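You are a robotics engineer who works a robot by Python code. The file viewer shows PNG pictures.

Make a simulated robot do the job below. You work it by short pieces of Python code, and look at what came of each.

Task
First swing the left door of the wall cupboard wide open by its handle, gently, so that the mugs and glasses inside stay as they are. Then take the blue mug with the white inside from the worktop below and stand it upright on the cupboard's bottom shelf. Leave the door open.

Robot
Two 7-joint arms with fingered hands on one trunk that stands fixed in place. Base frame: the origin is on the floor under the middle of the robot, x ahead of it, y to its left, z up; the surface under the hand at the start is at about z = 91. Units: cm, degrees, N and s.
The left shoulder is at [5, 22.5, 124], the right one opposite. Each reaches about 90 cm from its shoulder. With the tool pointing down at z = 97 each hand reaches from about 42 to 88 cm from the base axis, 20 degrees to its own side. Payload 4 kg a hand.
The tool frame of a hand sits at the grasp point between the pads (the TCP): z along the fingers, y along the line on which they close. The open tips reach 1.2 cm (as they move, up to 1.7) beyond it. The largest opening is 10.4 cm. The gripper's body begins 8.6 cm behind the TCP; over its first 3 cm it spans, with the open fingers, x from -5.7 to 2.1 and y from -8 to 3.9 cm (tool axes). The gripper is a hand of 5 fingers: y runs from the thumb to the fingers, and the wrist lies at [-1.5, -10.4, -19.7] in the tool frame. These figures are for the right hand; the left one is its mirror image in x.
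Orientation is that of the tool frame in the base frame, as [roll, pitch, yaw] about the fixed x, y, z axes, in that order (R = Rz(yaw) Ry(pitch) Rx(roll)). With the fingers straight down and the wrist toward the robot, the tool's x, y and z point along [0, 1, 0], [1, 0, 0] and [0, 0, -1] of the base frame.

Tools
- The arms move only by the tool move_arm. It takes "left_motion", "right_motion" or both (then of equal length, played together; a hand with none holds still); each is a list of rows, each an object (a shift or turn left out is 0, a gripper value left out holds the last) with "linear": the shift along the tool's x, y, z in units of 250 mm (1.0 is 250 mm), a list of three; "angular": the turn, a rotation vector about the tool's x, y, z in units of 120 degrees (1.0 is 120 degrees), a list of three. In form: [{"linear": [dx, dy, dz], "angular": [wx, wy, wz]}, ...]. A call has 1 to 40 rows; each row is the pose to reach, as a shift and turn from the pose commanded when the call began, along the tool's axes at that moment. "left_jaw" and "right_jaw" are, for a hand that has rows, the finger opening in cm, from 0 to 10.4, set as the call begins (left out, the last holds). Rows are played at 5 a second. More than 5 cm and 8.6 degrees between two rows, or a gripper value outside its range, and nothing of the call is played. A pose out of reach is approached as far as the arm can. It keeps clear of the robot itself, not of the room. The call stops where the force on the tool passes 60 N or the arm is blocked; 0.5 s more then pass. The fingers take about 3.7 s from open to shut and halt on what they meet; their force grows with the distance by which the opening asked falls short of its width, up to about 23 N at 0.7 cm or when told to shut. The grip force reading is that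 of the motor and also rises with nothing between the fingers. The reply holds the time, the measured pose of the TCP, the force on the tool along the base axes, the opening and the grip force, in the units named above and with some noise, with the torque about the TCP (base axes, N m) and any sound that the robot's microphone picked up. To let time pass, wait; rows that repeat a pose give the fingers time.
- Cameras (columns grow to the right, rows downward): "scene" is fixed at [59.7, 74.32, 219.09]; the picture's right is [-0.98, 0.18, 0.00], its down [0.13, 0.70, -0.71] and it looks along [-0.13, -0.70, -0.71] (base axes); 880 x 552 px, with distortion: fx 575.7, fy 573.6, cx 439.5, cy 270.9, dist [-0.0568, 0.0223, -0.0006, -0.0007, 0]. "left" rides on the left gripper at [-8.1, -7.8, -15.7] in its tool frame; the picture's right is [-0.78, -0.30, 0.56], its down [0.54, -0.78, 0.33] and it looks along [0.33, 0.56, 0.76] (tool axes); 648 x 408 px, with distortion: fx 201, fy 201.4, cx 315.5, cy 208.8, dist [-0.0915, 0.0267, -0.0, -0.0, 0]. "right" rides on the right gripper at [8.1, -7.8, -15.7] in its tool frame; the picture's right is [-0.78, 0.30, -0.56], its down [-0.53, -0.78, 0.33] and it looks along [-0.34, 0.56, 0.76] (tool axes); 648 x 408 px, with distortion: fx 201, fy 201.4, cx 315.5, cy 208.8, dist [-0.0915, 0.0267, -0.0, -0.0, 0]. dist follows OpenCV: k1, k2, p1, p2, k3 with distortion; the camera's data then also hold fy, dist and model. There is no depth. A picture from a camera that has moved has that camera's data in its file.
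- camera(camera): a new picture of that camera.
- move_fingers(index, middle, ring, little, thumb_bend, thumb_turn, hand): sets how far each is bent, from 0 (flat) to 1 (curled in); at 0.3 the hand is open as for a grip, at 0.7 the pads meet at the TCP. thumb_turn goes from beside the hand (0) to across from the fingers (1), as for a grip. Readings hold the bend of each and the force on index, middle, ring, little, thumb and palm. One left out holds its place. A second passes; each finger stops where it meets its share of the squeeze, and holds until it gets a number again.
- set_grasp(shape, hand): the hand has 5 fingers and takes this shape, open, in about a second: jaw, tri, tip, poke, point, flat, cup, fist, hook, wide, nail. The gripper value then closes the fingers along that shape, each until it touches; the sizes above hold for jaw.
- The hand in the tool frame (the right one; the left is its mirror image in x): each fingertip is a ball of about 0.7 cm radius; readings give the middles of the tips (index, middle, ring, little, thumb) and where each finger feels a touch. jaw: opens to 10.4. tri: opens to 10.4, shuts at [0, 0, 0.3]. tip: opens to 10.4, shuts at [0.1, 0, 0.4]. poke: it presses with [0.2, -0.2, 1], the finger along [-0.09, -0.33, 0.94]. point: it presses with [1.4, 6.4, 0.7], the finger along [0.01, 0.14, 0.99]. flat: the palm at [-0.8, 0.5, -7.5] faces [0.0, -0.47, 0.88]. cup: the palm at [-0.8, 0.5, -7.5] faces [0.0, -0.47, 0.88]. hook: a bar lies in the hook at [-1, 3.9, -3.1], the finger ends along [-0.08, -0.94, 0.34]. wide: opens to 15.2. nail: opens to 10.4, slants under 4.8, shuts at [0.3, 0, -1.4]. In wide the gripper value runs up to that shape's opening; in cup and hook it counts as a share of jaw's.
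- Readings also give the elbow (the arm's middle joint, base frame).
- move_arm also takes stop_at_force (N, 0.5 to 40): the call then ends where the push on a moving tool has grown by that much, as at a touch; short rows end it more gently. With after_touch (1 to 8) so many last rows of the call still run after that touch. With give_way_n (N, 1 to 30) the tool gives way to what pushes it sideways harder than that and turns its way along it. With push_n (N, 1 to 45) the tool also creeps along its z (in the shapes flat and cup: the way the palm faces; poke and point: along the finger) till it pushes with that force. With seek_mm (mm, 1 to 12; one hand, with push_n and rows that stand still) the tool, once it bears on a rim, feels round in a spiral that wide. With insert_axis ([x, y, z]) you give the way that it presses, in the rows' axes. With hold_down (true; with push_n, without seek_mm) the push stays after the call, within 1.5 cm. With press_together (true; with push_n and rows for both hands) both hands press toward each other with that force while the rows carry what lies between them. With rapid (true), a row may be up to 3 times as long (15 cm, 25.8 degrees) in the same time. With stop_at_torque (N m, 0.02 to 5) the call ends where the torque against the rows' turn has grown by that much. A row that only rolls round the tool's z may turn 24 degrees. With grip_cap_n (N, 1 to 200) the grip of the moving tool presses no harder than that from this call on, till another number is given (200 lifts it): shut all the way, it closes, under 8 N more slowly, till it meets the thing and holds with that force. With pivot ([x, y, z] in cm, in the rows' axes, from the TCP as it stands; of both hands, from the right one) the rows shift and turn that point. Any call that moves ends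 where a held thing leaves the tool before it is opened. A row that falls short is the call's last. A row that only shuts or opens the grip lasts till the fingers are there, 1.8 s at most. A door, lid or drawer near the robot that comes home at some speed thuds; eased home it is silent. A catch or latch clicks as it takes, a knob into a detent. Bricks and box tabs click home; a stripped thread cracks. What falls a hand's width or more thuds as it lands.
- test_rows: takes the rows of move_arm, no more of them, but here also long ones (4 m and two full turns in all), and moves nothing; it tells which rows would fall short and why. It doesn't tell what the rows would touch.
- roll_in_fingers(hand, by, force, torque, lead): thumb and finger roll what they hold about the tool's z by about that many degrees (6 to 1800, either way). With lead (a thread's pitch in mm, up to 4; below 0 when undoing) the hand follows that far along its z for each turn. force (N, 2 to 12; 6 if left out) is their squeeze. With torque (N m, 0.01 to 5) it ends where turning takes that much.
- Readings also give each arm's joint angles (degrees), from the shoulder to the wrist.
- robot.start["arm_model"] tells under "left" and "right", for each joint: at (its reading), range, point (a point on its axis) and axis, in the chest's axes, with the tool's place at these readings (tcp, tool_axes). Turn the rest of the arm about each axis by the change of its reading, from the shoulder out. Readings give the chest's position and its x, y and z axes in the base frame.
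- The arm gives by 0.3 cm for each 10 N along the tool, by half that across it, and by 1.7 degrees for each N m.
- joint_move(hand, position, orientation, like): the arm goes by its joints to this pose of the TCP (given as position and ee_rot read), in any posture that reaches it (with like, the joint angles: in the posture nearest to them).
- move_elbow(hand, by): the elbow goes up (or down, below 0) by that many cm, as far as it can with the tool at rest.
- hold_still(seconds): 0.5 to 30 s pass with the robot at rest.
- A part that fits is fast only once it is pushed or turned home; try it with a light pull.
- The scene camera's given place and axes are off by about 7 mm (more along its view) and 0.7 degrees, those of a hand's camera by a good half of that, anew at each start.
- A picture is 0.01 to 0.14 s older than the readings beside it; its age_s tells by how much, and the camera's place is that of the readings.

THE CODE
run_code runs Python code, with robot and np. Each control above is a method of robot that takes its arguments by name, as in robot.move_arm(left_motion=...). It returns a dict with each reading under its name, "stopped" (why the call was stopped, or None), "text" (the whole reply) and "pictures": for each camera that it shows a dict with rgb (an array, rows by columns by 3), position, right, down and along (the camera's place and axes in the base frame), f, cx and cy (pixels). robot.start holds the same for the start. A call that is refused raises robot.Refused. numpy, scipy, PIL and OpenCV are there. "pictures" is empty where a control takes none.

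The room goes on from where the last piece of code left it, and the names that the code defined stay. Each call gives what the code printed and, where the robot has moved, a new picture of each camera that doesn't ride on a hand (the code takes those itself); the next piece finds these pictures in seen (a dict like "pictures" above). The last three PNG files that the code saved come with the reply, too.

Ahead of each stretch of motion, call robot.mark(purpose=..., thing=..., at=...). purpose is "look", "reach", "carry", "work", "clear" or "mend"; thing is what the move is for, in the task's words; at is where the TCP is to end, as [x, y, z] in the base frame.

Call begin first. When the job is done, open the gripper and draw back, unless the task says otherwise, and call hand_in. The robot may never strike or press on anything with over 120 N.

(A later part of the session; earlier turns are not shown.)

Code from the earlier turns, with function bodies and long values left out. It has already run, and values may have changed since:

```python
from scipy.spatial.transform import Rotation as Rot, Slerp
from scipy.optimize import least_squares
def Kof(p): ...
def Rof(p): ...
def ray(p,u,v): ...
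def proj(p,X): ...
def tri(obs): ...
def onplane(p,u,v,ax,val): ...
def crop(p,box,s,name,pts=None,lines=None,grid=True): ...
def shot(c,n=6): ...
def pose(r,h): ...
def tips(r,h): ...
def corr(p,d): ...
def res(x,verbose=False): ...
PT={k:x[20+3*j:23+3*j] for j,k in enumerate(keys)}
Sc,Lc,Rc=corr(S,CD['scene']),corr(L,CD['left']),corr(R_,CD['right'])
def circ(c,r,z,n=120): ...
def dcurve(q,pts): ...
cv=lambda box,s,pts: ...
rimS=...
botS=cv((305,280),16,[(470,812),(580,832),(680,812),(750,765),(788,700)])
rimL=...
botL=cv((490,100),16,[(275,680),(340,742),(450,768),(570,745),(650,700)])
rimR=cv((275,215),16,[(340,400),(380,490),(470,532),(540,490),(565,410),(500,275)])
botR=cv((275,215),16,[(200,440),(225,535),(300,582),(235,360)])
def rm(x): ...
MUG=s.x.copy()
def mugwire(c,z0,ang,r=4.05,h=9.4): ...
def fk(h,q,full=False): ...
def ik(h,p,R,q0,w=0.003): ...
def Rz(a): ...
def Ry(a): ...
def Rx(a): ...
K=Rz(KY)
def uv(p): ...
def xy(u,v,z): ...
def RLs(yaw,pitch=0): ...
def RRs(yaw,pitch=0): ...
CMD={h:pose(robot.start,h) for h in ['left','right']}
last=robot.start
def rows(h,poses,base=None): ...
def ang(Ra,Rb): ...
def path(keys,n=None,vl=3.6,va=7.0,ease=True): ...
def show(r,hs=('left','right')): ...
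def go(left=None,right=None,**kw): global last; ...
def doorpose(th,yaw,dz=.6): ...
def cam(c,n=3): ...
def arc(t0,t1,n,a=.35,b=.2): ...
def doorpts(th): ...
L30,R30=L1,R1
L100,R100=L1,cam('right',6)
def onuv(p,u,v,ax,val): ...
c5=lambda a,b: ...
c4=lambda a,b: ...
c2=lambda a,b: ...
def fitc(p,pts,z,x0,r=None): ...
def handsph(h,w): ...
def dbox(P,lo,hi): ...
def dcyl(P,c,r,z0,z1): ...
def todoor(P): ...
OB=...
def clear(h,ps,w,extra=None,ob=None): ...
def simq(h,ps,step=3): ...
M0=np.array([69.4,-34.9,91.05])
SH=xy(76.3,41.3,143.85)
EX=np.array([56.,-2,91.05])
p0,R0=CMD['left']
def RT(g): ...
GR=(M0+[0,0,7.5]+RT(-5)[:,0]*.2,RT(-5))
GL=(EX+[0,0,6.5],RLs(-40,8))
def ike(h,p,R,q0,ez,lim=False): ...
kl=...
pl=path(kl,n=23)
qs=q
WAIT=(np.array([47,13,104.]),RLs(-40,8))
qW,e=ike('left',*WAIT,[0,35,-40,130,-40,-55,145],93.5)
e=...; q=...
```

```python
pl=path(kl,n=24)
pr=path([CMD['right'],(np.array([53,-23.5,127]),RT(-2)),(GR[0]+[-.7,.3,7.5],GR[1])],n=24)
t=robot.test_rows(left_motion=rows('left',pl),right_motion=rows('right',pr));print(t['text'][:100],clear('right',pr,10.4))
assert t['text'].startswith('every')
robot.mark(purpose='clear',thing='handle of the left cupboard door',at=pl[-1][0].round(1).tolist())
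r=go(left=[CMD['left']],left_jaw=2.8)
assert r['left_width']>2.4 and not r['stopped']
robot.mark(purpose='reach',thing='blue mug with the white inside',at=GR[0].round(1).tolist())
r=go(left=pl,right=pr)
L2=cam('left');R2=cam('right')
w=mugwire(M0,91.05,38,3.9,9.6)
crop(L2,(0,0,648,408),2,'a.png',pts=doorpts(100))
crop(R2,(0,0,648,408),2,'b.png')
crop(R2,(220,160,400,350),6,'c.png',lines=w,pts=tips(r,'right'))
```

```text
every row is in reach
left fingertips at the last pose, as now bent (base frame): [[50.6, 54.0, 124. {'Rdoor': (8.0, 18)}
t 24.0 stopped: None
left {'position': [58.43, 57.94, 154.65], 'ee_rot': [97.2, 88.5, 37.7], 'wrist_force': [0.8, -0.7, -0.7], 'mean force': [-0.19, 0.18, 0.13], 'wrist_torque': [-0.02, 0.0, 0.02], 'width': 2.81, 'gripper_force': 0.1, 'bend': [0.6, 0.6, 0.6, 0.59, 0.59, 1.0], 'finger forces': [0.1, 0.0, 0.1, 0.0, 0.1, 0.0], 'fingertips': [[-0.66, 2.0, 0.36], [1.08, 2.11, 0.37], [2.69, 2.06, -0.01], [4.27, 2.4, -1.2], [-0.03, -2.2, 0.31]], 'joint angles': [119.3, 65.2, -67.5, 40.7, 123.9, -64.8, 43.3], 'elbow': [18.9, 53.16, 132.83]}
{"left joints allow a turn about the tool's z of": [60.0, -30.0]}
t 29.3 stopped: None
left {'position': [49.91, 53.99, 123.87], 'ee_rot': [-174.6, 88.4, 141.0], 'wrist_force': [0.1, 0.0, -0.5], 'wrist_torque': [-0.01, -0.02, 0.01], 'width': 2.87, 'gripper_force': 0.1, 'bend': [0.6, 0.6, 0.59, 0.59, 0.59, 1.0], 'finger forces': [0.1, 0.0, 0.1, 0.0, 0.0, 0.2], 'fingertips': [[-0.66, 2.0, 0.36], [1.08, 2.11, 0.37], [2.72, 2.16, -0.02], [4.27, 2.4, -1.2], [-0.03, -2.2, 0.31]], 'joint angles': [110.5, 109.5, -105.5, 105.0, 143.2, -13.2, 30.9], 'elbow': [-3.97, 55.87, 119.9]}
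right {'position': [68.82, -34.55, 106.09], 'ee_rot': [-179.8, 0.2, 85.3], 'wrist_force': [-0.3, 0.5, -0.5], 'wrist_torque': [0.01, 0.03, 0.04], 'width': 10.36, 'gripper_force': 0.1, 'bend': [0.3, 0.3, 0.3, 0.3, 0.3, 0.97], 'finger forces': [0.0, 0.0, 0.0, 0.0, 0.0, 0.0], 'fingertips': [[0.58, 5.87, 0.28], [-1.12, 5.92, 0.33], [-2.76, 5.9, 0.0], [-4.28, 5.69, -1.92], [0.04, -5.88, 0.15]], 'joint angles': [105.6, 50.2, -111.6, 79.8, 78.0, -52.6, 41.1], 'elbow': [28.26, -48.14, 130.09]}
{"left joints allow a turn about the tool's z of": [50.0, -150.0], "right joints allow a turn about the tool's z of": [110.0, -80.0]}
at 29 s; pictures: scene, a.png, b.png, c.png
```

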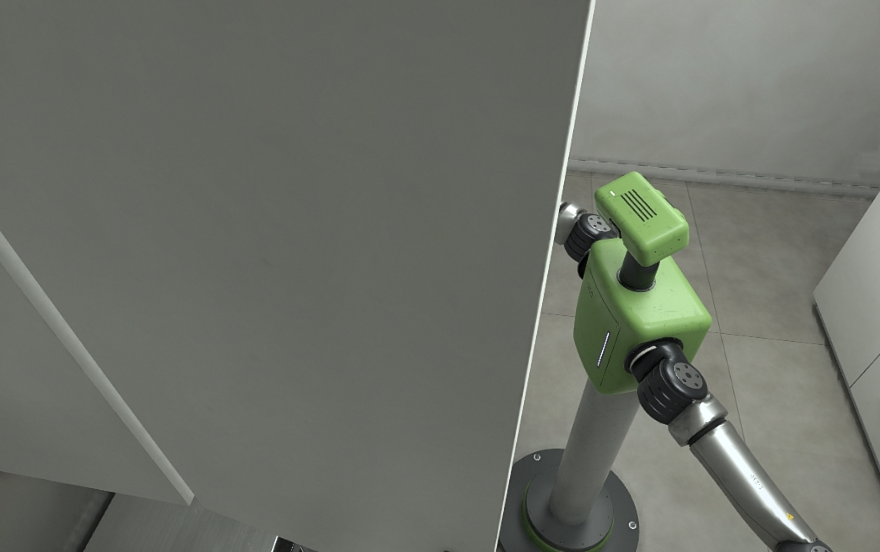

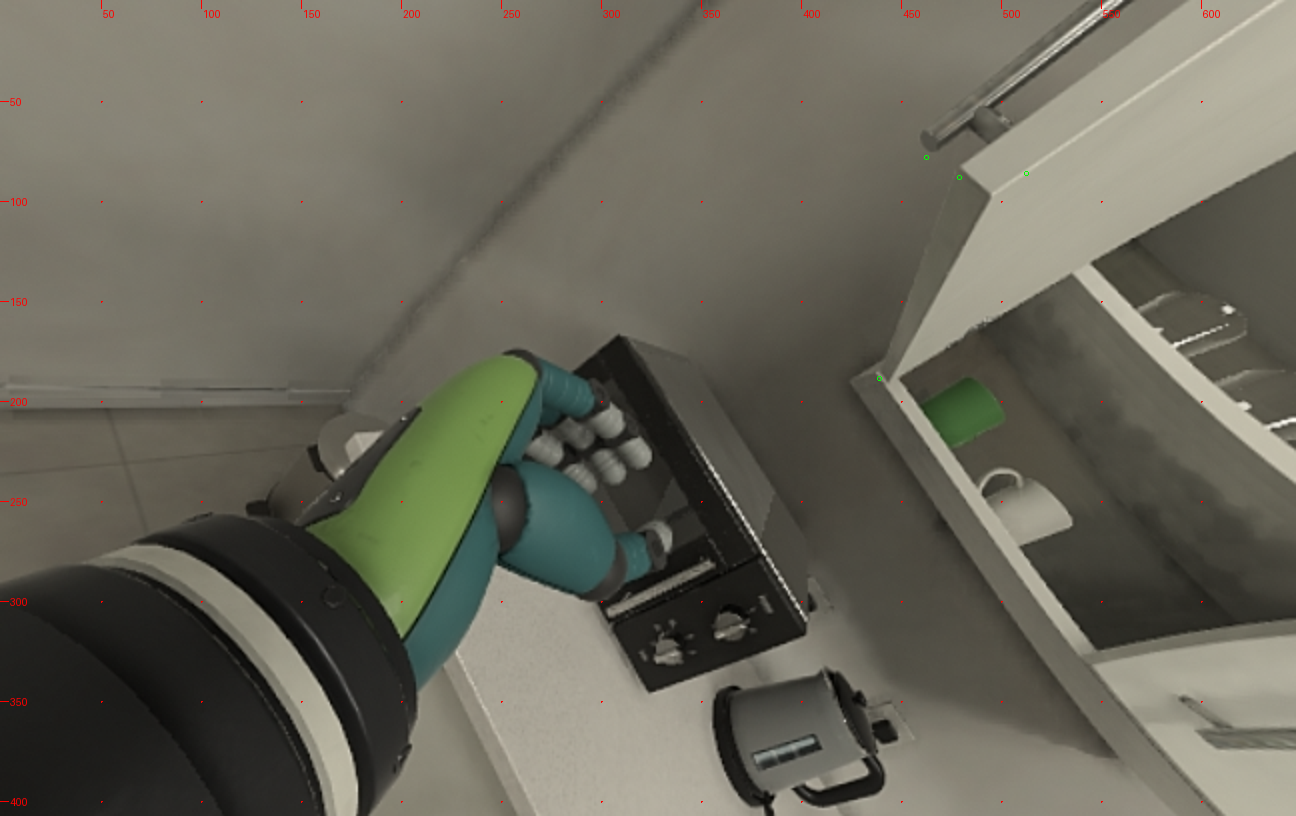

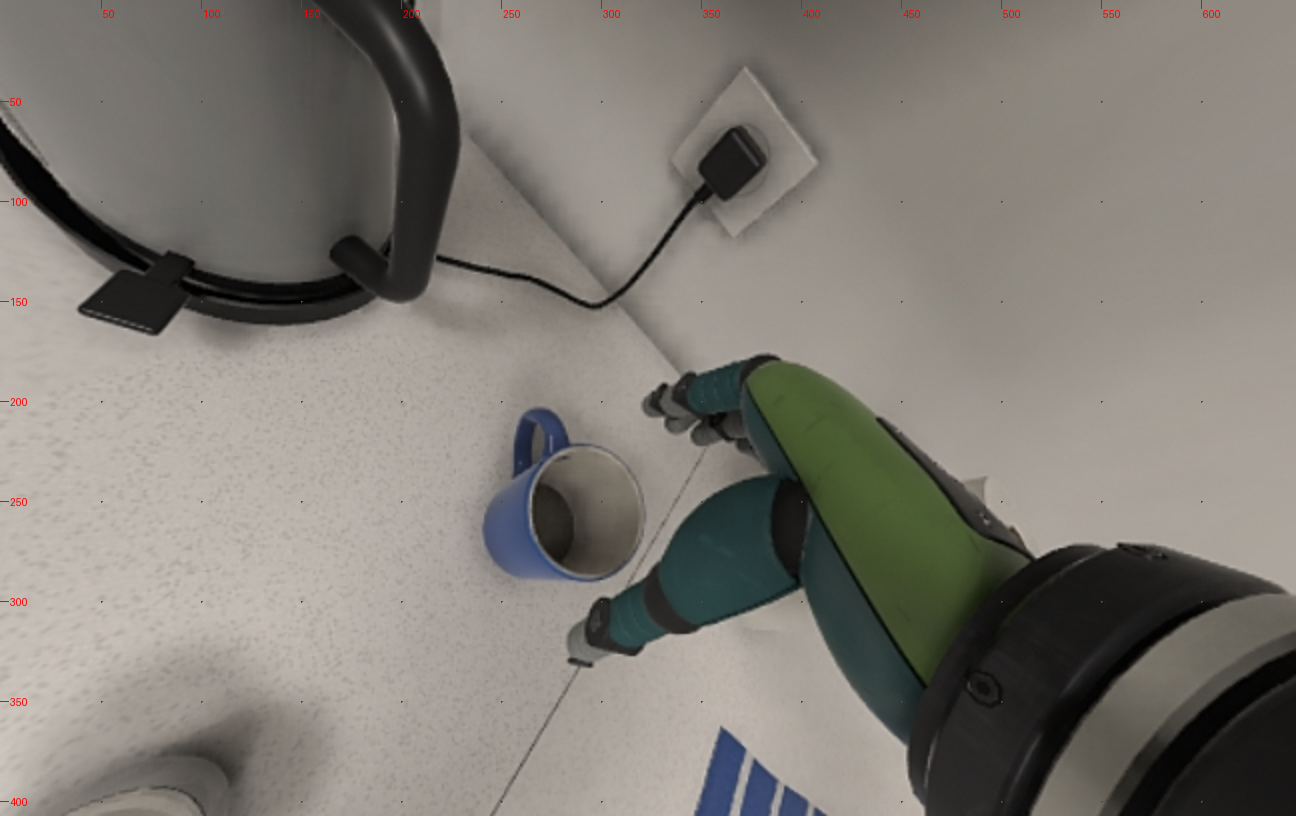

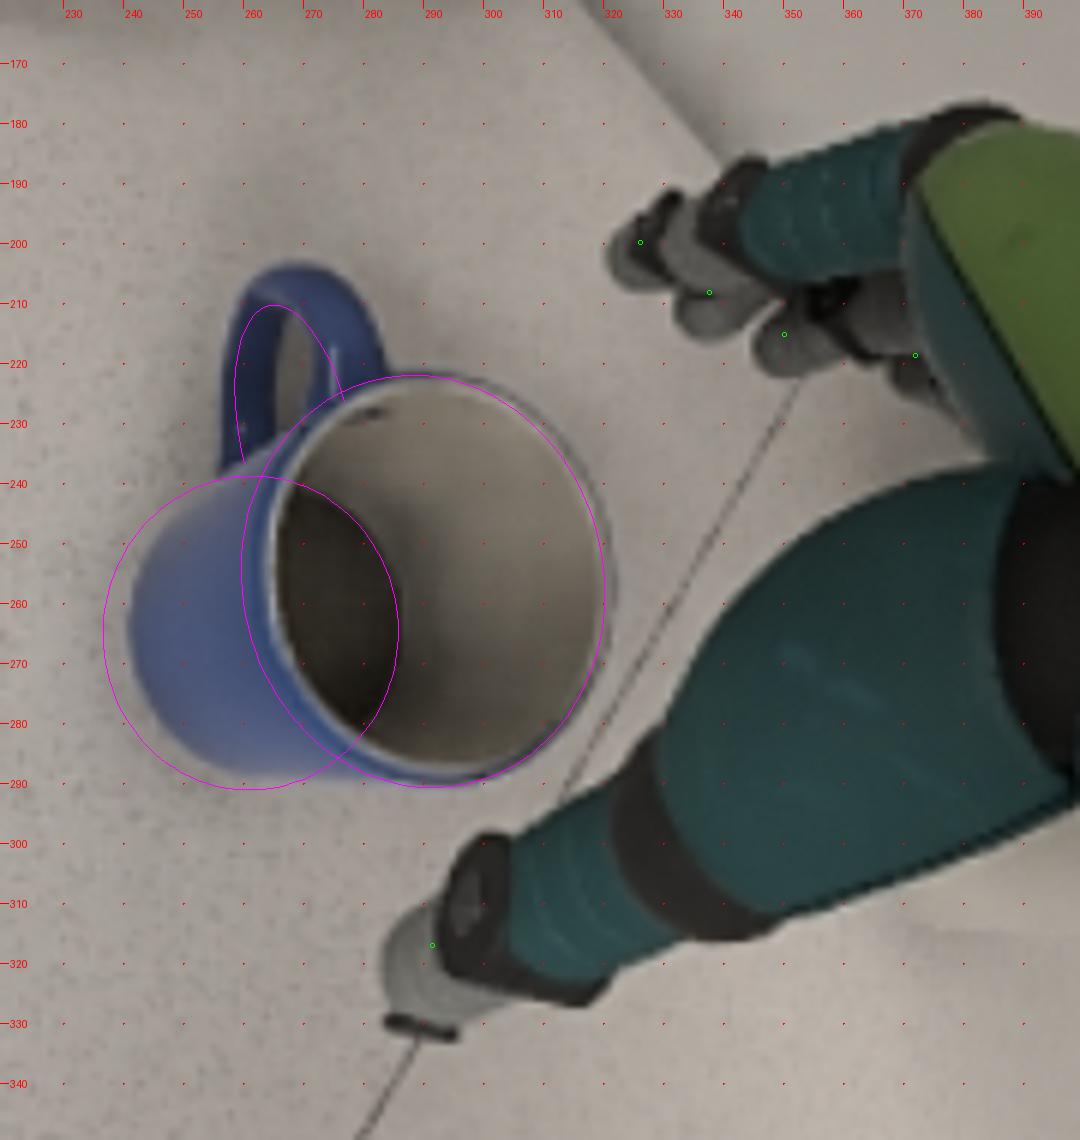

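```python
rim2=cv((220,160),6,[(264,560),(285,460),(345,400),(420,373),(520,400),(590,480),(617,590),(590,700),(520,765),(450,775),(370,755),(295,670)])
bot2=cv((220,160),6,[(128,625),(145,555),(150,710),(200,758),(250,773)])
def rm(x):
    c=x[:2];return np.concatenate([dcurve(proj(p,circ(c,x[2],x[3])),q) for p,q in[(Sc,rimS),(Lc,rimL),(Rc,rimR),(R2,rim2)]]+[dcurve(proj(p,circ(c,x[4],x[5])),q) for p,q in[(Sc,botS),(Lc,botL),(Rc,botR),(R2,bot2)]])
s=least_squares(rm,MUG);print(s.x,np.sqrt(np.mean(s.fun**2)));MUG=s.x
print('seam z',[onplane(R2,245,408,2,91.05)@K,onplane(R2,351,225,2,91.05)@K,uv(PT['seam'])],'cloth',onplane(R2,360,363,2,91.2),PT['cloth4'])
crop(L2,(420,120,648,340),5,'a.png')
crop(L2,(450,175,550,285),10,'b.png')
```

```text
[ 69.67 -35.26   3.9  100.46   3.75  91.05] 0.5510528123077963
seam z [array([ 62.5 , -19.18,  91.05]), array([ 96.45, -18.84,  91.05]), array([ 40.24, -19.1 ,  91.06])] cloth [ 59.65 -57.76  91.2 ] [ 59.41 -57.68  91.27]
at 29 s; pictures: a.png, b.png
```

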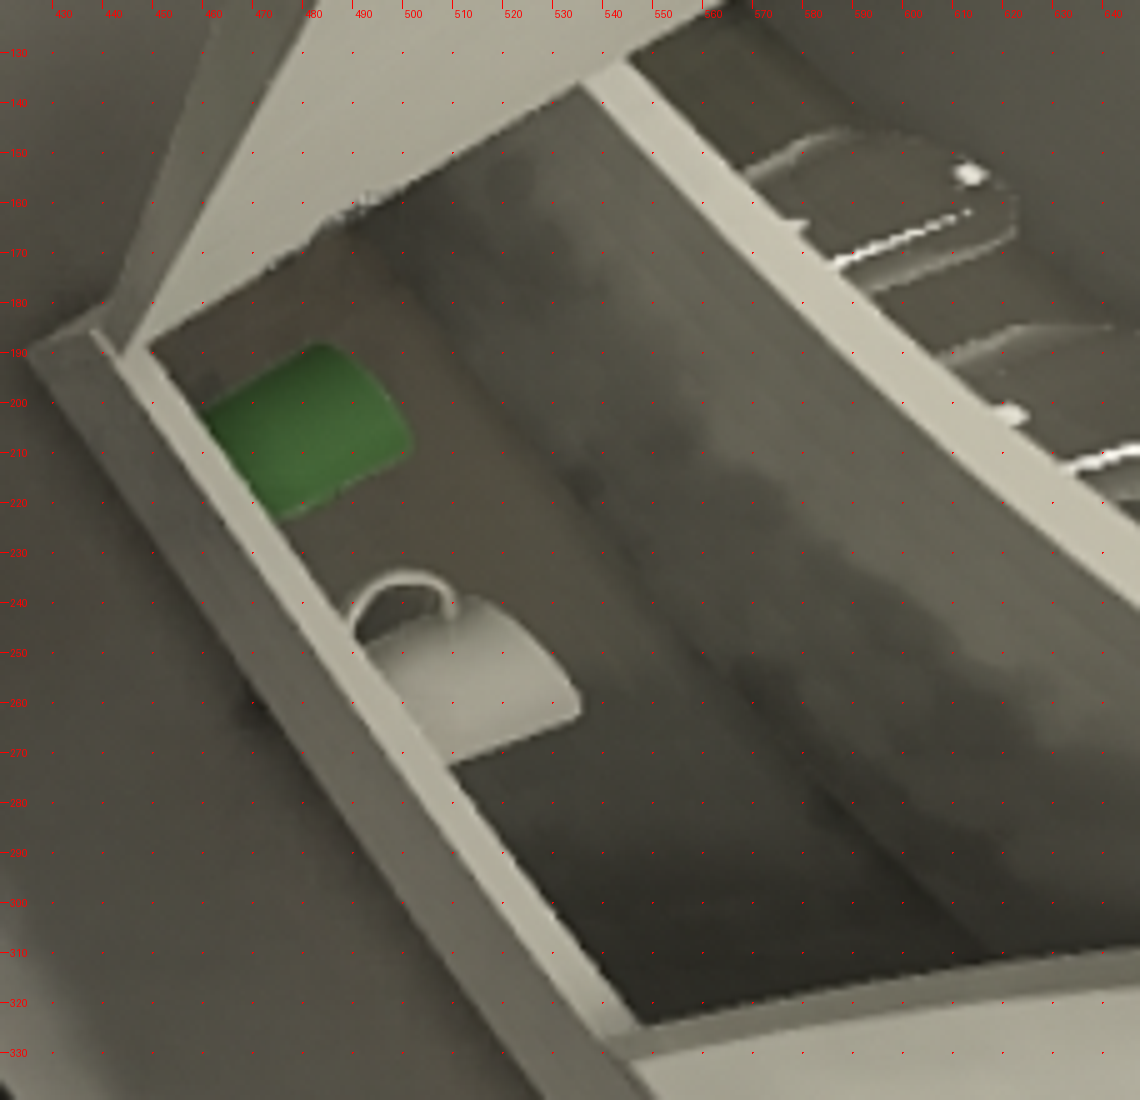

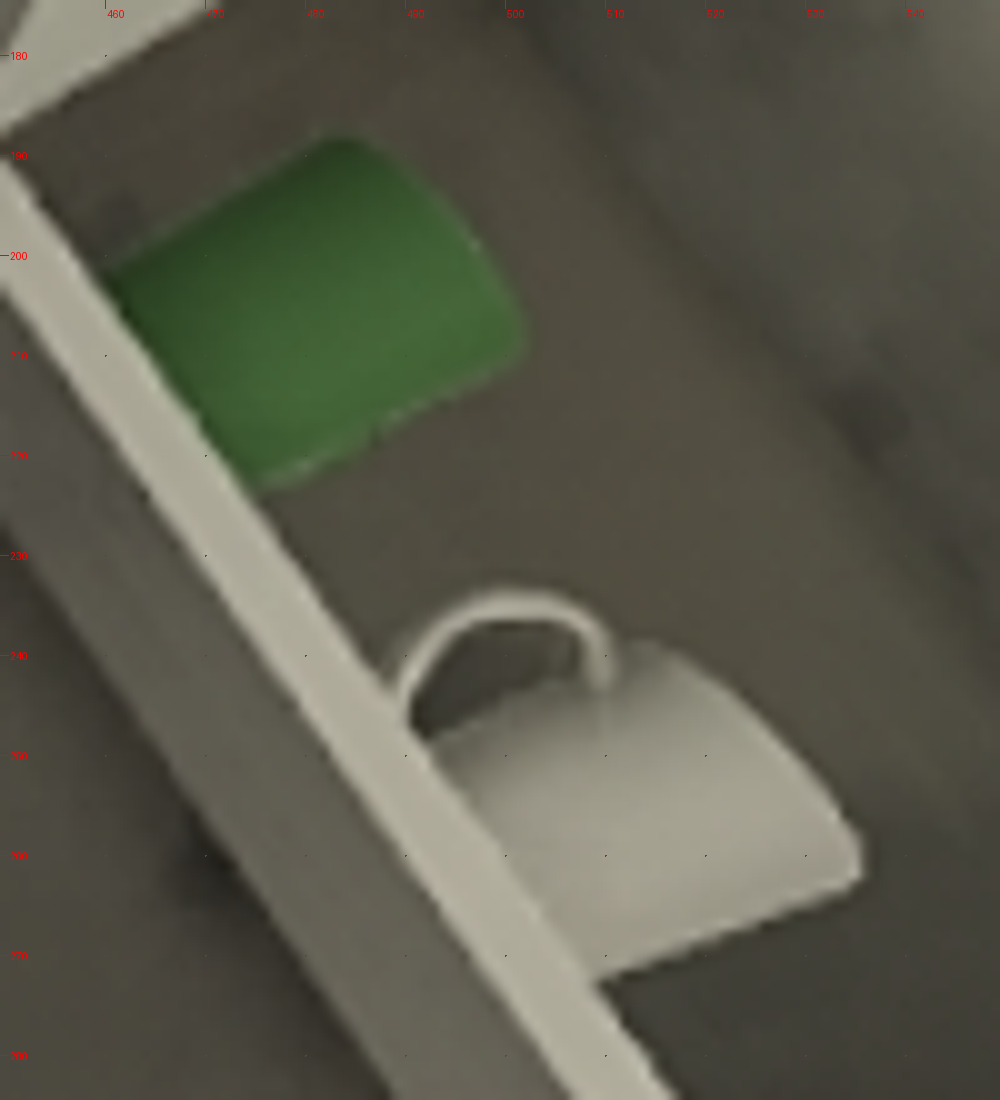

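```python
c10=lambda pts:cv((450,175),10,pts);c7=lambda pts:cv((180,0),7,pts)
def side(p,pts,c,r):
    o=[]
    for q in pts:
        a,d=ray(p,*q);n=d[:2]/np.linalg.norm(d[:2]);w=np.array(c)-a[:2];o.append((abs(n[0]*w[1]-n[1]*w[0])-r)*p['f']/np.linalg.norm(w))
    return np.array(o)
def fg(x): return np.concatenate([side(L2,c10([(110,265),(300,148),(260,493),(510,360)]),x[:2],x[2]),side(R100,c7([(450,110),(472,10),(620,235),(690,65)]),x[:2],x[2]),dcurve(proj(L2,circ(x[:2],x[2],x[3])),c10([(345,132),(420,175),(490,258),(527,330)])),dcurve(proj(R100,circ(x[:2],x[2],x[3])),c7([(625,0),(660,22),(695,28)])),dcurve(proj(R100,circ(x[:2],x[2],x[4])),c7([(443,155),(470,205),(520,245),(575,263)]))])
s=least_squares(fg,[*xy(80.5,52.6,0)[:2],3.8,153,144]);GRN=s.x;print('green',uv([*s.x[:2],0]),s.x[2:],np.sqrt(np.mean(s.fun**2)))
def fw(x): return np.concatenate([side(L2,c10([(440,730),(600,650),(610,978),(840,888)]),x[:2],x[2]),side(R100,c7([(805,455),(880,315)]),x[:2],x[2]),dcurve(proj(L2,circ(x[:2],x[2],x[3])),c10([(660,643),(730,682),(810,770),(862,860)])),dcurve(proj(R100,circ(x[:2],x[2],x[3])),c7([(905,280),(925,340),(1005,412),(940,263),(1000,300),(1045,350)]))])
s=least_squares(fw,[*xy(85,34.6,0)[:2],3.8,153]);WHT=s.x;print('white',uv([*s.x[:2],0]),s.x[2:],np.sqrt(np.mean(s.fun**2)))
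X,e=tri([(L2,*c10([(505,675)])[0]),(R100,*c7([(848,325)])[0])]);print('white hole',uv(X),e)
X,e=tri([(L2,*c10([(602,685)])[0]),(R100,*c7([(892,312)])[0])]);print('white root',uv(X),e)
X,e=tri([(L2,*c10([(520,603)])[0]),(R100,*c7([(845,260)])[0])]);print('white outer',uv(X),e)
print('green handle',[onuv(R100,*c7([q])[0],2,z) for q,z in[((745,190),149),((745,190),148.5),((695,85),151.7)]])
c5b=lambda pts:cv((420,120),5,pts)
def edge(obs):
    def f(x):
        Ln=np.array([xy(x[0],v,x[1]) for v in np.linspace(20,68,40)]);return np.concatenate([dcurve(proj(p,Ln),q) for p,q in obs])
    s=least_squares(f,[70.7,143.5]);return s.x,s.fun.round(1)
print('shelf top edge',edge([(L2,c5b([(150,347),(275,518),(445,762),(640,1022)])),(R100,c7([(165,0),(470,385),(770,765)])),(L30,[c2(696,637)]),(L100,[c4(755,642),c4(837,757)])]))
print('shelf low edge',edge([(L2,c5b([(120,365),(300,610),(450,820),(605,1035)])),(R100,c7([(120,0),(440,405),(745,805)])),(L30,[c2(680,645)]),(L100,[c4(728,652),c4(822,765)])]))
```

```text
green [81.25 53.62  0.  ] [  4.01 153.22 143.87] 0.950189388931525
white [85.61 35.51  0.  ] [  3.93 153.29] 0.90200531109756
white hole [ 85.18  40.66 149.46] [[-0.3, 0.8], [0.0, -1.1]]
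white root [ 85.05  39.24 151.33] [[-0.4, 0.9], [0.1, -1.3]]
white outer [ 85.36  42.27 150.94] [[-0.4, 0.9], [0.0, -1.3]]
green handle [array([ 85.65,  47.64, 149.  ]), array([ 86.65,  48.35, 148.5 ]), array([ 82.06,  48.83, 151.7 ])]
shelf top edge (array([ 70.36, 143.98]), array([0.1, 0.4, 0.2, 0.5, 1.5, 0.1, 0.7, 1. , 0.2, 0.5]))
shelf low edge (array([ 69.93, 142.44]), array([0.6, 0.4, 0.7, 0.3, 0.7, 0.6, 0.2, 0.4, 1.3, 0.5]))
at 29 s; pictures: none, as the robot has not moved
```

```python
M0=np.array([69.65,-35.22,91.05])
GR=(M0+[0,0,7.25]+RT(-5)[:,0]*.15,RT(-5))
robot.mark(purpose='reach',thing='blue mug with the white inside',at=GR[0].round(1).tolist())
r=go(right=path([CMD['right'],(GR[0]+[0,0,3.5],GR[1]),GR],n=6))
assert not r['stopped'] and max(r['right_finger forces'])<1
r=go(right=[GR],right_jaw=6.7,grip_cap_n=14)
R3=cam('right')
crop(R3,(220,150,420,350),5,'c.png',lines=mugwire(M0,91.05,37,3.9,9.4),pts=tips(r,'right'))
```

```text
t 31.0 stopped: None
right {'position': [69.68, -35.35, 98.35], 'ee_rot': [-180.0, 0.3, 85.0], 'wrist_force': [-0.3, 0.4, 0.8], 'wrist_torque': [0.0, -0.02, -0.02], 'width': 10.36, 'gripper_force': 0.1, 'bend': [0.3, 0.3, 0.3, 0.3, 0.3, 0.97], 'finger forces': [0.0, 0.0, 0.0, 0.0, 0.0, 0.1], 'fingertips': [[0.58, 5.87, 0.28], [-1.12, 5.92, 0.33], [-2.76, 5.9, 0.0], [-4.28, 5.69, -1.92], [0.04, -5.88, 0.15]], 'joint angles': [97.9, 48.4, -113.3, 75.7, 74.3, -44.4, 43.2], 'elbow': [29.39, -47.04, 126.55]}
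{"right joints allow a turn about the tool's z of": [110.0, -80.0]}
t 32.3 stopped: None
right {'position': [69.71, -35.3, 98.34], 'ee_rot': [-179.9, 0.2, 85.2], 'wrist_force': [-0.5, 1.4, -0.4], 'mean force': [-0.41, -0.06, 0.05], 'wrist_torque': [0.0, -0.05, 0.03], 'width': 7.31, 'gripper_force': 14.1, 'bend': [0.41, 0.42, 0.46, 0.46, 0.42, 0.99], 'finger forces': [9.1, 2.5, 0.0, 0.1, 12.1, 0.1], 'fingertips': [[0.61, 4.39, 0.37], [-1.07, 4.29, 0.41], [-2.65, 3.91, 0.01], [-4.15, 4.08, -1.19], [0.02, -4.15, 0.3]], 'touch': [[0.59, 4.09, 0.37], [-0.91, 3.75, 0.38], None, None, [0.03, -3.74, 0.35]], 'joint angles': [97.9, 48.4, -113.3, 75.7, 74.3, -44.4, 43.2], 'elbow': [29.55, -47.55, 126.5]}
{"right joints allow a turn about the tool's z of": [110.0, -80.0]}
at 32 s; pictures: scene, c.png
```

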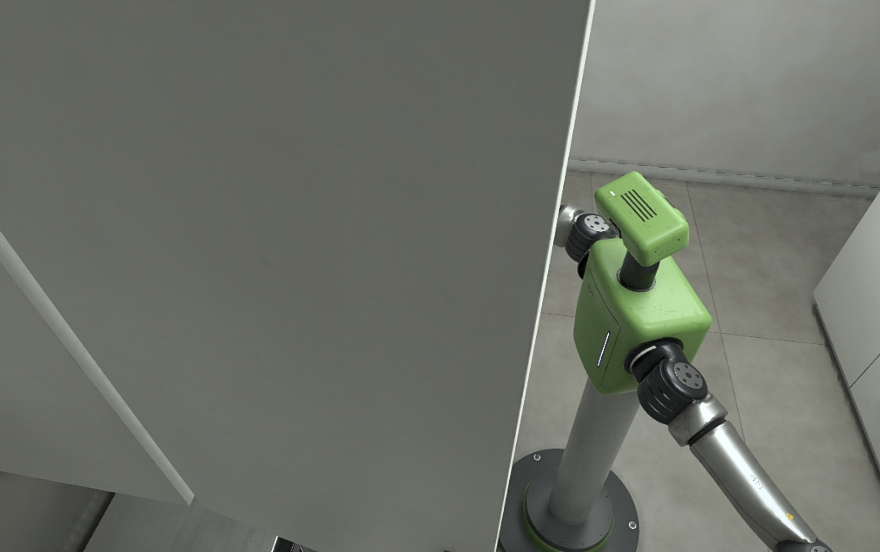

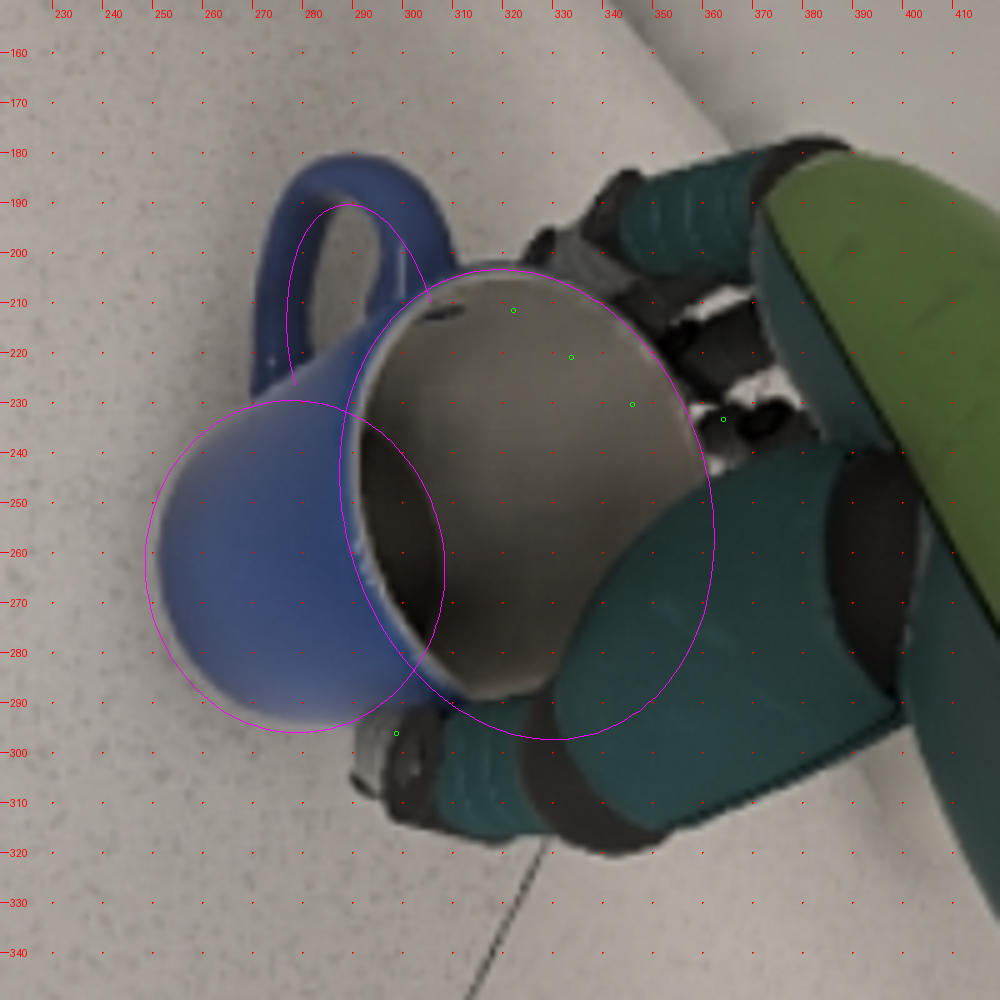

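```python
def mugsph(pose_,c,hang):
    S=[]
    for z in(.5,4.7,8.9):
        for a in np.arange(0,360,20): S.append([c[0]+3.4*np.cos(np.radians(a)),c[1]+3.4*np.sin(np.radians(a)),c[2]+z,.5])
    for X in mugwire(c,c[2]+.4,hang,3.9,9.4)[2]: S.append([*X,.6])
    S=np.array(S);S[:,:3]=(S[:,:3]-pose_[0])@pose_[1];return S
ms=mugsph(GR,M0,37)
GE=(EX+[0,0,7.25]+RT(-44)[:,0]*.15,RT(-44))
pr=path([GR,(GR[0]+[-1.2,1.2,3.5],RT(-6)),(np.array([62,-19.5,105.5]),RT(-25)),(GE[0]+[.6,-2,4.3],RT(-42)),(GE[0]+[0,0,1.2],GE[1])],vl=2.6)
print(len(pr),clear('right',pr,7.3,ms))
t=robot.test_rows(right_motion=rows('right',pr+[GE]));print(t['text'][:200]);assert t['text'].startswith('every')
robot.mark(purpose='carry',thing='blue mug with the white inside',at=GE[0].round(1).tolist())
r=go(right=pr)
R4=cam('right');L4=cam('left')
crop(R4,(220,150,420,350),5,'c.png',lines=mugwire(EX,92.25,-2,3.9,9.4),pts=tips(r,'right'))
crop(R4,(0,0,648,408),2,'a.png')
```

```text
19 {'top': (0.7, 0), 'kettle': (5.0, 7), 'jar': (5.1, 9)}
every row is in reach
right fingertips at the last pose, as now bent (base frame): [[59.7, -4.6, 97.9], [58.5, -5.8, 97.9], [57.1, -6.7, 98.3], [56.2, -7.9, 99.5], [53.1, 0.9, 98.0]]
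t 36.6 stopped: None
right {'position': [56.25, -2.21, 99.47], 'ee_rot': [179.9, 0.3, 46.2], 'wrist_force': [0.5, -0.4, -2.7], 'wrist_torque': [0.0, 0.0, 0.01], 'width': 7.21, 'gripper_force': 14.1, 'bend': [0.41, 0.42, 0.46, 0.45, 0.43, 1.0], 'finger forces': [9.4, 2.9, 0.0, 0.1, 12.3, 0.1], 'fingertips': [[0.61, 4.39, 0.37], [-1.0, 4.42, 0.43], [-2.65, 3.91, 0.01], [-4.2, 4.06, -1.17], [-0.09, -4.22, 0.31]], 'touch': [[0.54, 3.96, 0.37], [-0.84, 3.81, 0.39], None, None, [0.09, -3.75, 0.36]], 'joint angles': [100.2, 9.1, -110.5, 91.0, 69.7, -92.8, 126.4], 'elbow': [39.36, -26.21, 129.3]}
{"right joints allow a turn about the tool's z of": [70.0, -260.0]}
at 37 s; pictures: scene, c.png, a.png
```

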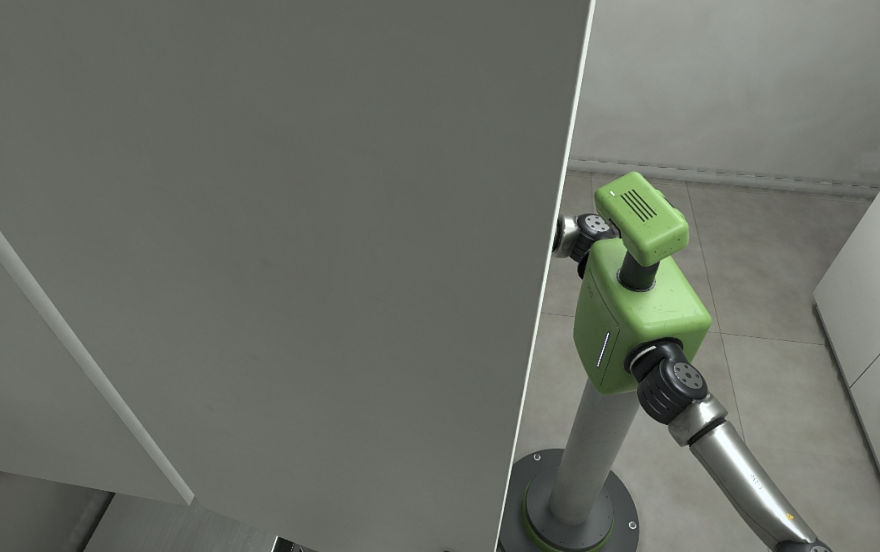

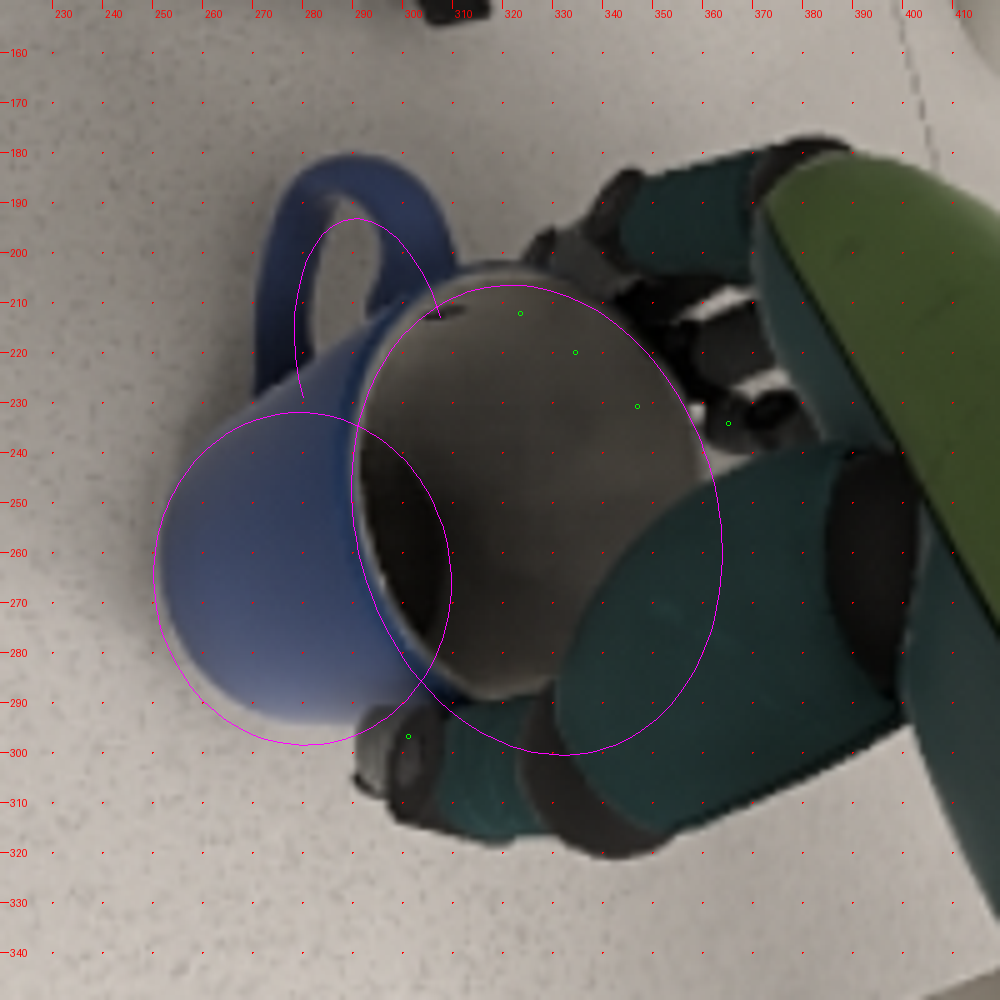

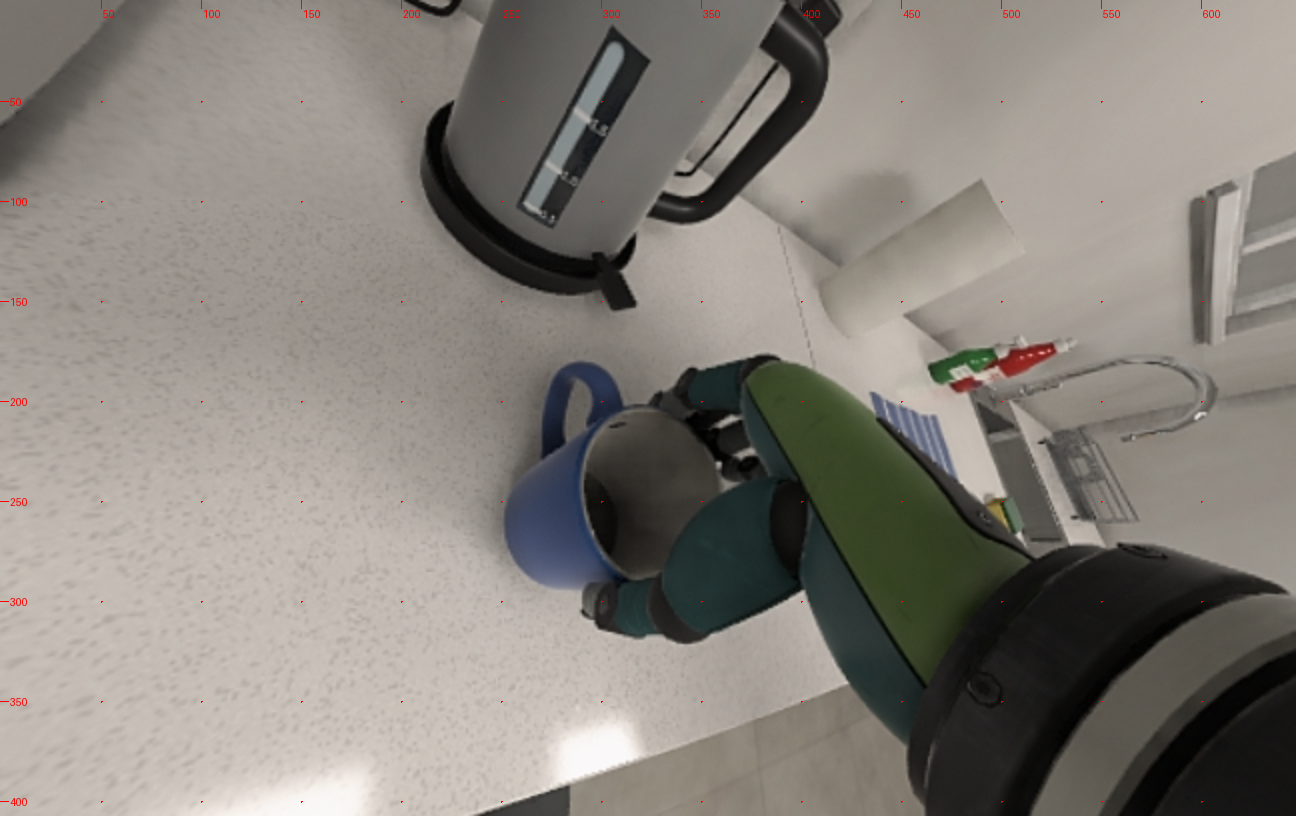

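```python
r=go(right=[(GE[0]+[0,0,dz],GE[1]) for dz in(.8,.45,.2,.05,-.08)],stop_at_force=5)
assert r['right_wrist_force'][2]>-1.2
PARK=(np.array([47,-29,114.]),RT(0))
robot.mark(purpose='clear',thing='blue mug with the white inside',at=PARK[0].tolist())
r=go(right=[CMD['right']],right_jaw=10.0)
R5=cam('right')
pr=path([CMD['right'],(GE[0]+[0,0,3],GE[1]),(GE[0]+[-.3,-.8,7],RT(-42)),(np.array([53,-11,111.5]),RT(-28)),PARK])
OB['mug']=lambda P:dcyl(P,EX,3.9,91,100.5)
print([clear('right',[q],10) for q in pr])
r=go(right=pr)
R6=cam('right')
crop(R5,(220,150,420,350),5,'c.png',lines=mugwire(EX,91.05,-2,3.9,9.4))
crop(R6,(0,0,648,408),2,'a.png',lines=mugwire(EX,91.05,-2,3.9,9.4))
qs=np.array(last['left_joint angles'])
WAIT=(np.array([47,19,111.]),RLs(-38,8))
qW,e=ike('left',*WAIT,[0,35,-40,130,-40,-55,145],94);print(qW,e)
for s in np.linspace(0,1,13):
    q=qs+(qW-qs)*s;P,Rt,J=fk('left',q,True);print(round(s,2),P.round(1),Rt[:,2].round(2),Rt[:,0].round(2),J[3].round(0),clear('left',[(P,Rt)],2.8))
```

```text
t 37.7 stopped: None
right {'position': [56.3, -2.06, 98.39], 'ee_rot': [180.0, 0.0, 46.3], 'wrist_force': [-1.0, -0.3, -1.2], 'wrist_torque': [0.01, 0.06, 0.01], 'width': 7.26, 'gripper_force': 13.9, 'bend': [0.41, 0.42, 0.46, 0.45, 0.43, 0.99], 'finger forces': [9.4, 2.7, 0.0, 0.0, 12.3, 0.0], 'fingertips': [[0.61, 4.39, 0.37], [-1.06, 4.34, 0.43], [-2.65, 3.91, 0.01], [-4.2, 4.06, -1.17], [0.02, -4.18, 0.26]], 'touch': [[0.44, 3.98, 0.36], [-0.88, 3.79, 0.43], None, None, [0.1, -3.69, 0.33]], 'joint angles': [99.1, 9.0, -111.0, 90.9, 68.6, -92.3, 127.0], 'elbow': [39.36, -26.23, 128.77]}
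{"right joints allow a turn about the tool's z of": [70.0, -90.0]}
Traceback (most recent call last):
  File "code26", line 3, in <module>
    assert r['right_wrist_force'][2]>-1.2
           ^^^^^^^^^^^^^^^^^^^^^^^^^^^^^^
AssertionError
at 38 s; pictures: scene
```

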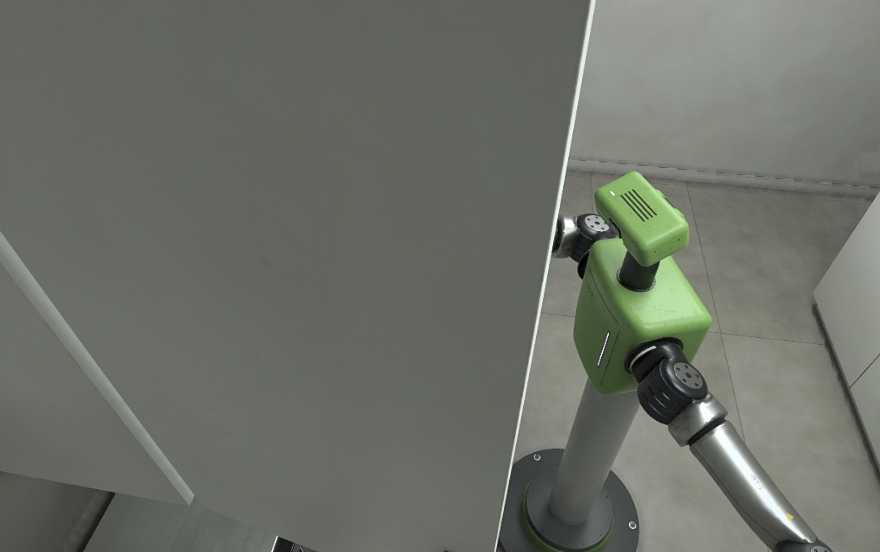

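```python
PARK=(np.array([47,-29,114.]),RT(0))
robot.mark(purpose='clear',thing='blue mug with the white inside',at=PARK[0].tolist())
r=go(right=[(GE[0]+[0,0,-.18],GE[1])],right_jaw=10.0)
assert r['right_width']>9.5
R5=cam('right')
pr=path([CMD['right'],(GE[0]+[0,0,3],GE[1]),(GE[0]+[-.3,-.8,7],RT(-42)),(np.array([53,-11,111.5]),RT(-28)),PARK])
EX=np.array([56.3,-2.0,91.05])
OB['mug']=lambda P:dcyl(P,EX,3.9,91,100.5)
print([clear('right',[q],10) for q in pr])
r=go(right=pr)
R6=cam('right')
crop(R5,(220,150,420,350),5,'c.png',lines=mugwire(EX,91.05,-2,3.9,9.4))
crop(R6,(0,0,648,408),2,'a.png',lines=mugwire(EX,91.05,-2,3.9,9.4))
qs=np.array(last['left_joint angles'])
WAIT=(np.array([47,19,111.]),RLs(-38,8))
qW,e=ike('left',*WAIT,[0,35,-40,130,-40,-55,145],94);print(qW,e)
for s in np.linspace(0,1,13):
    q=qs+(qW-qs)*s;P,Rt,J=fk('left',q,True);print(round(s,2),P.round(1),Rt[:,2].round(2),Rt[:,0].round(2),J[3].round(0),clear('left',[(P,Rt)],2.8))
```

```text
t 38.4 stopped: None
right {'position': [56.32, -2.05, 98.18], 'ee_rot': [180.0, 0.3, 45.9], 'wrist_force': [-0.7, -0.7, 0.3], 'wrist_torque': [0.0, 0.01, -0.01], 'width': 7.53, 'gripper_force': 0.0, 'bend': [0.4, 0.41, 0.45, 0.45, 0.42, 0.99], 'finger forces': [0.2, 0.2, 0.1, 0.0, 0.2, 0.0], 'fingertips': [[0.54, 4.64, 0.41], [-1.16, 4.56, 0.3], [-2.7, 4.08, -0.11], [-4.2, 4.06, -1.17], [-0.04, -4.38, 0.4]], 'touch': [None, None, None, None, [0.07, -3.7, 0.3]], 'joint angles': [98.9, 8.9, -111.0, 90.6, 68.6, -92.4, 127.4], 'elbow': [39.53, -26.15, 128.75]}
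{"right joints allow a turn about the tool's z of": [70.0, -90.0]}
Traceback (most recent call last):
  File "code27", line 5, in <module>
    assert r['right_width']>9.5
           ^^^^^^^^^^^^^^^^^^^^
AssertionError
at 39 s; pictures: scene
```

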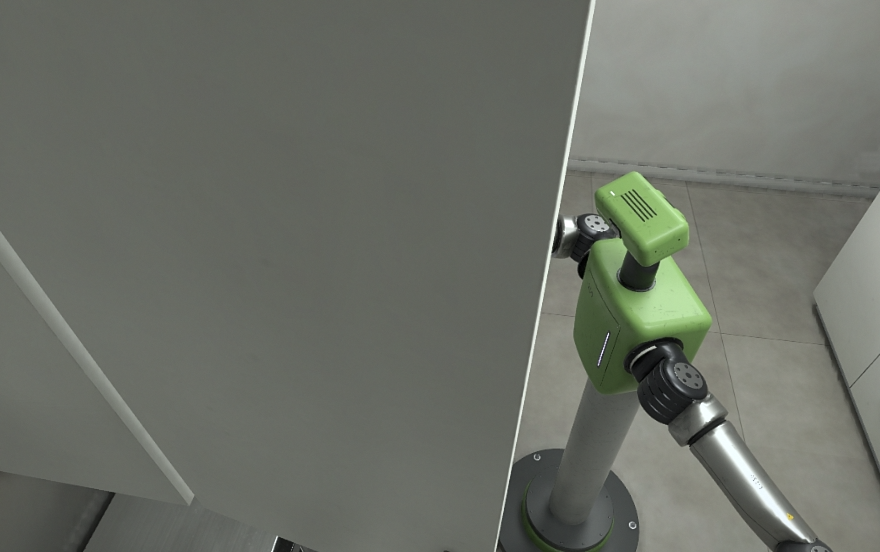

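```python
R5=cam('right')
print(robot.camera(camera='right')['text'][:600])
pr=path([CMD['right'],(GE[0]+[0,0,3],GE[1]),(GE[0]+[-.3,-.8,7],RT(-42)),(np.array([53,-11,111.5]),RT(-28)),PARK])
EX=np.array([56.3,-2.0,91.05])
OB['mug']=lambda P:dcyl(P,EX,3.9,91,100.5)
print([clear('right',[q],10) for q in pr])
crop(R5,(220,150,420,350),5,'c.png',lines=mugwire(EX,91.05,-2,3.9,9.4))
qs=np.array(last['left_joint angles'])
WAIT=(np.array([47,19,111.]),RLs(-38,8))
qW,e=ike('left',*WAIT,[0,35,-40,130,-40,-55,145],94);print(qW,e)
for s in np.linspace(0,1,13):
    q=qs+(qW-qs)*s;P,Rt,J=fk('left',q,True);print(round(s,2),P.round(1),Rt[:,2].round(2),Rt[:,0].round(2),J[3].round(0),clear('left',[(P,Rt)],2.8))
```

```text
taken
[{'top': (7.2, 0), 'mug': (0.9, 0)}, {'mug': (1.1, 0)}, {'mug': (3.7, 0)}, {'mug': (6.3, 0)}, {}, {}, {}, {}, {}, {}, {}, {}, {}]
[ -5.92  31.86 -12.58 147.06 -13.88 -57.85 124.44] 0.0003249236501132392
0.0 [ 50.   53.9 124. ] [ 0.71 -0.7  -0.03] [-0.02  0.02 -1.  ] [ -4.  56. 120.] {}
0.08 [ 52.   45.9 121.9] [ 0.57 -0.79 -0.22] [-0.1   0.2  -0.97] [ -1.  57. 123.] {}
0.17 [ 52.9  38.2 118.5] [ 0.4  -0.83 -0.39] [-0.15  0.36 -0.92] [  3.  57. 124.] {}
0.25 [ 52.7  31.2 114.6] [ 0.25 -0.82 -0.52] [-0.15  0.5  -0.86] [  7.  58. 124.] {}
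0.33 [ 51.7  25.  110.9] [ 0.13 -0.79 -0.6 ] [-0.12  0.59 -0.8 ] [ 11.  57. 123.] {}
0.42 [ 50.4  19.5 108. ] [ 0.05 -0.76 -0.65] [-0.07  0.64 -0.76] [ 14.  56. 120.] {}
0.5 [ 49.   14.8 106. ] [ 0.03 -0.75 -0.66] [-0.03  0.66 -0.75] [ 16.  55. 117.] {}
0.58 [ 47.9  11.  105.3] [ 0.05 -0.77 -0.63] [ 0.    0.63 -0.77] [ 17.  53. 113.] {}
0.67 [ 47.3   8.4 105.8] [ 0.12 -0.81 -0.57] [ 0.    0.58 -0.81] [ 17.  51. 108.] {}
0.75 [ 47.2   7.5 107.1] [ 0.24 -0.84 -0.48] [-0.02  0.49 -0.87] [ 15.  49. 104.] {}
0.83 [ 47.5   8.9 108.8] [ 0.4  -0.84 -0.36] [-0.06  0.37 -0.93] [ 13.  46. 100.] {}
0.92 [ 47.7  12.8 110.3] [ 0.59 -0.77 -0.24] [-0.09  0.23 -0.97] [ 9. 44. 96.] {}
1.0 [ 47.  19. 111.] [ 0.78 -0.61 -0.14] [-0.11  0.09 -0.99] [ 4. 41. 94.] {}
at 39 s; pictures: c.png
```

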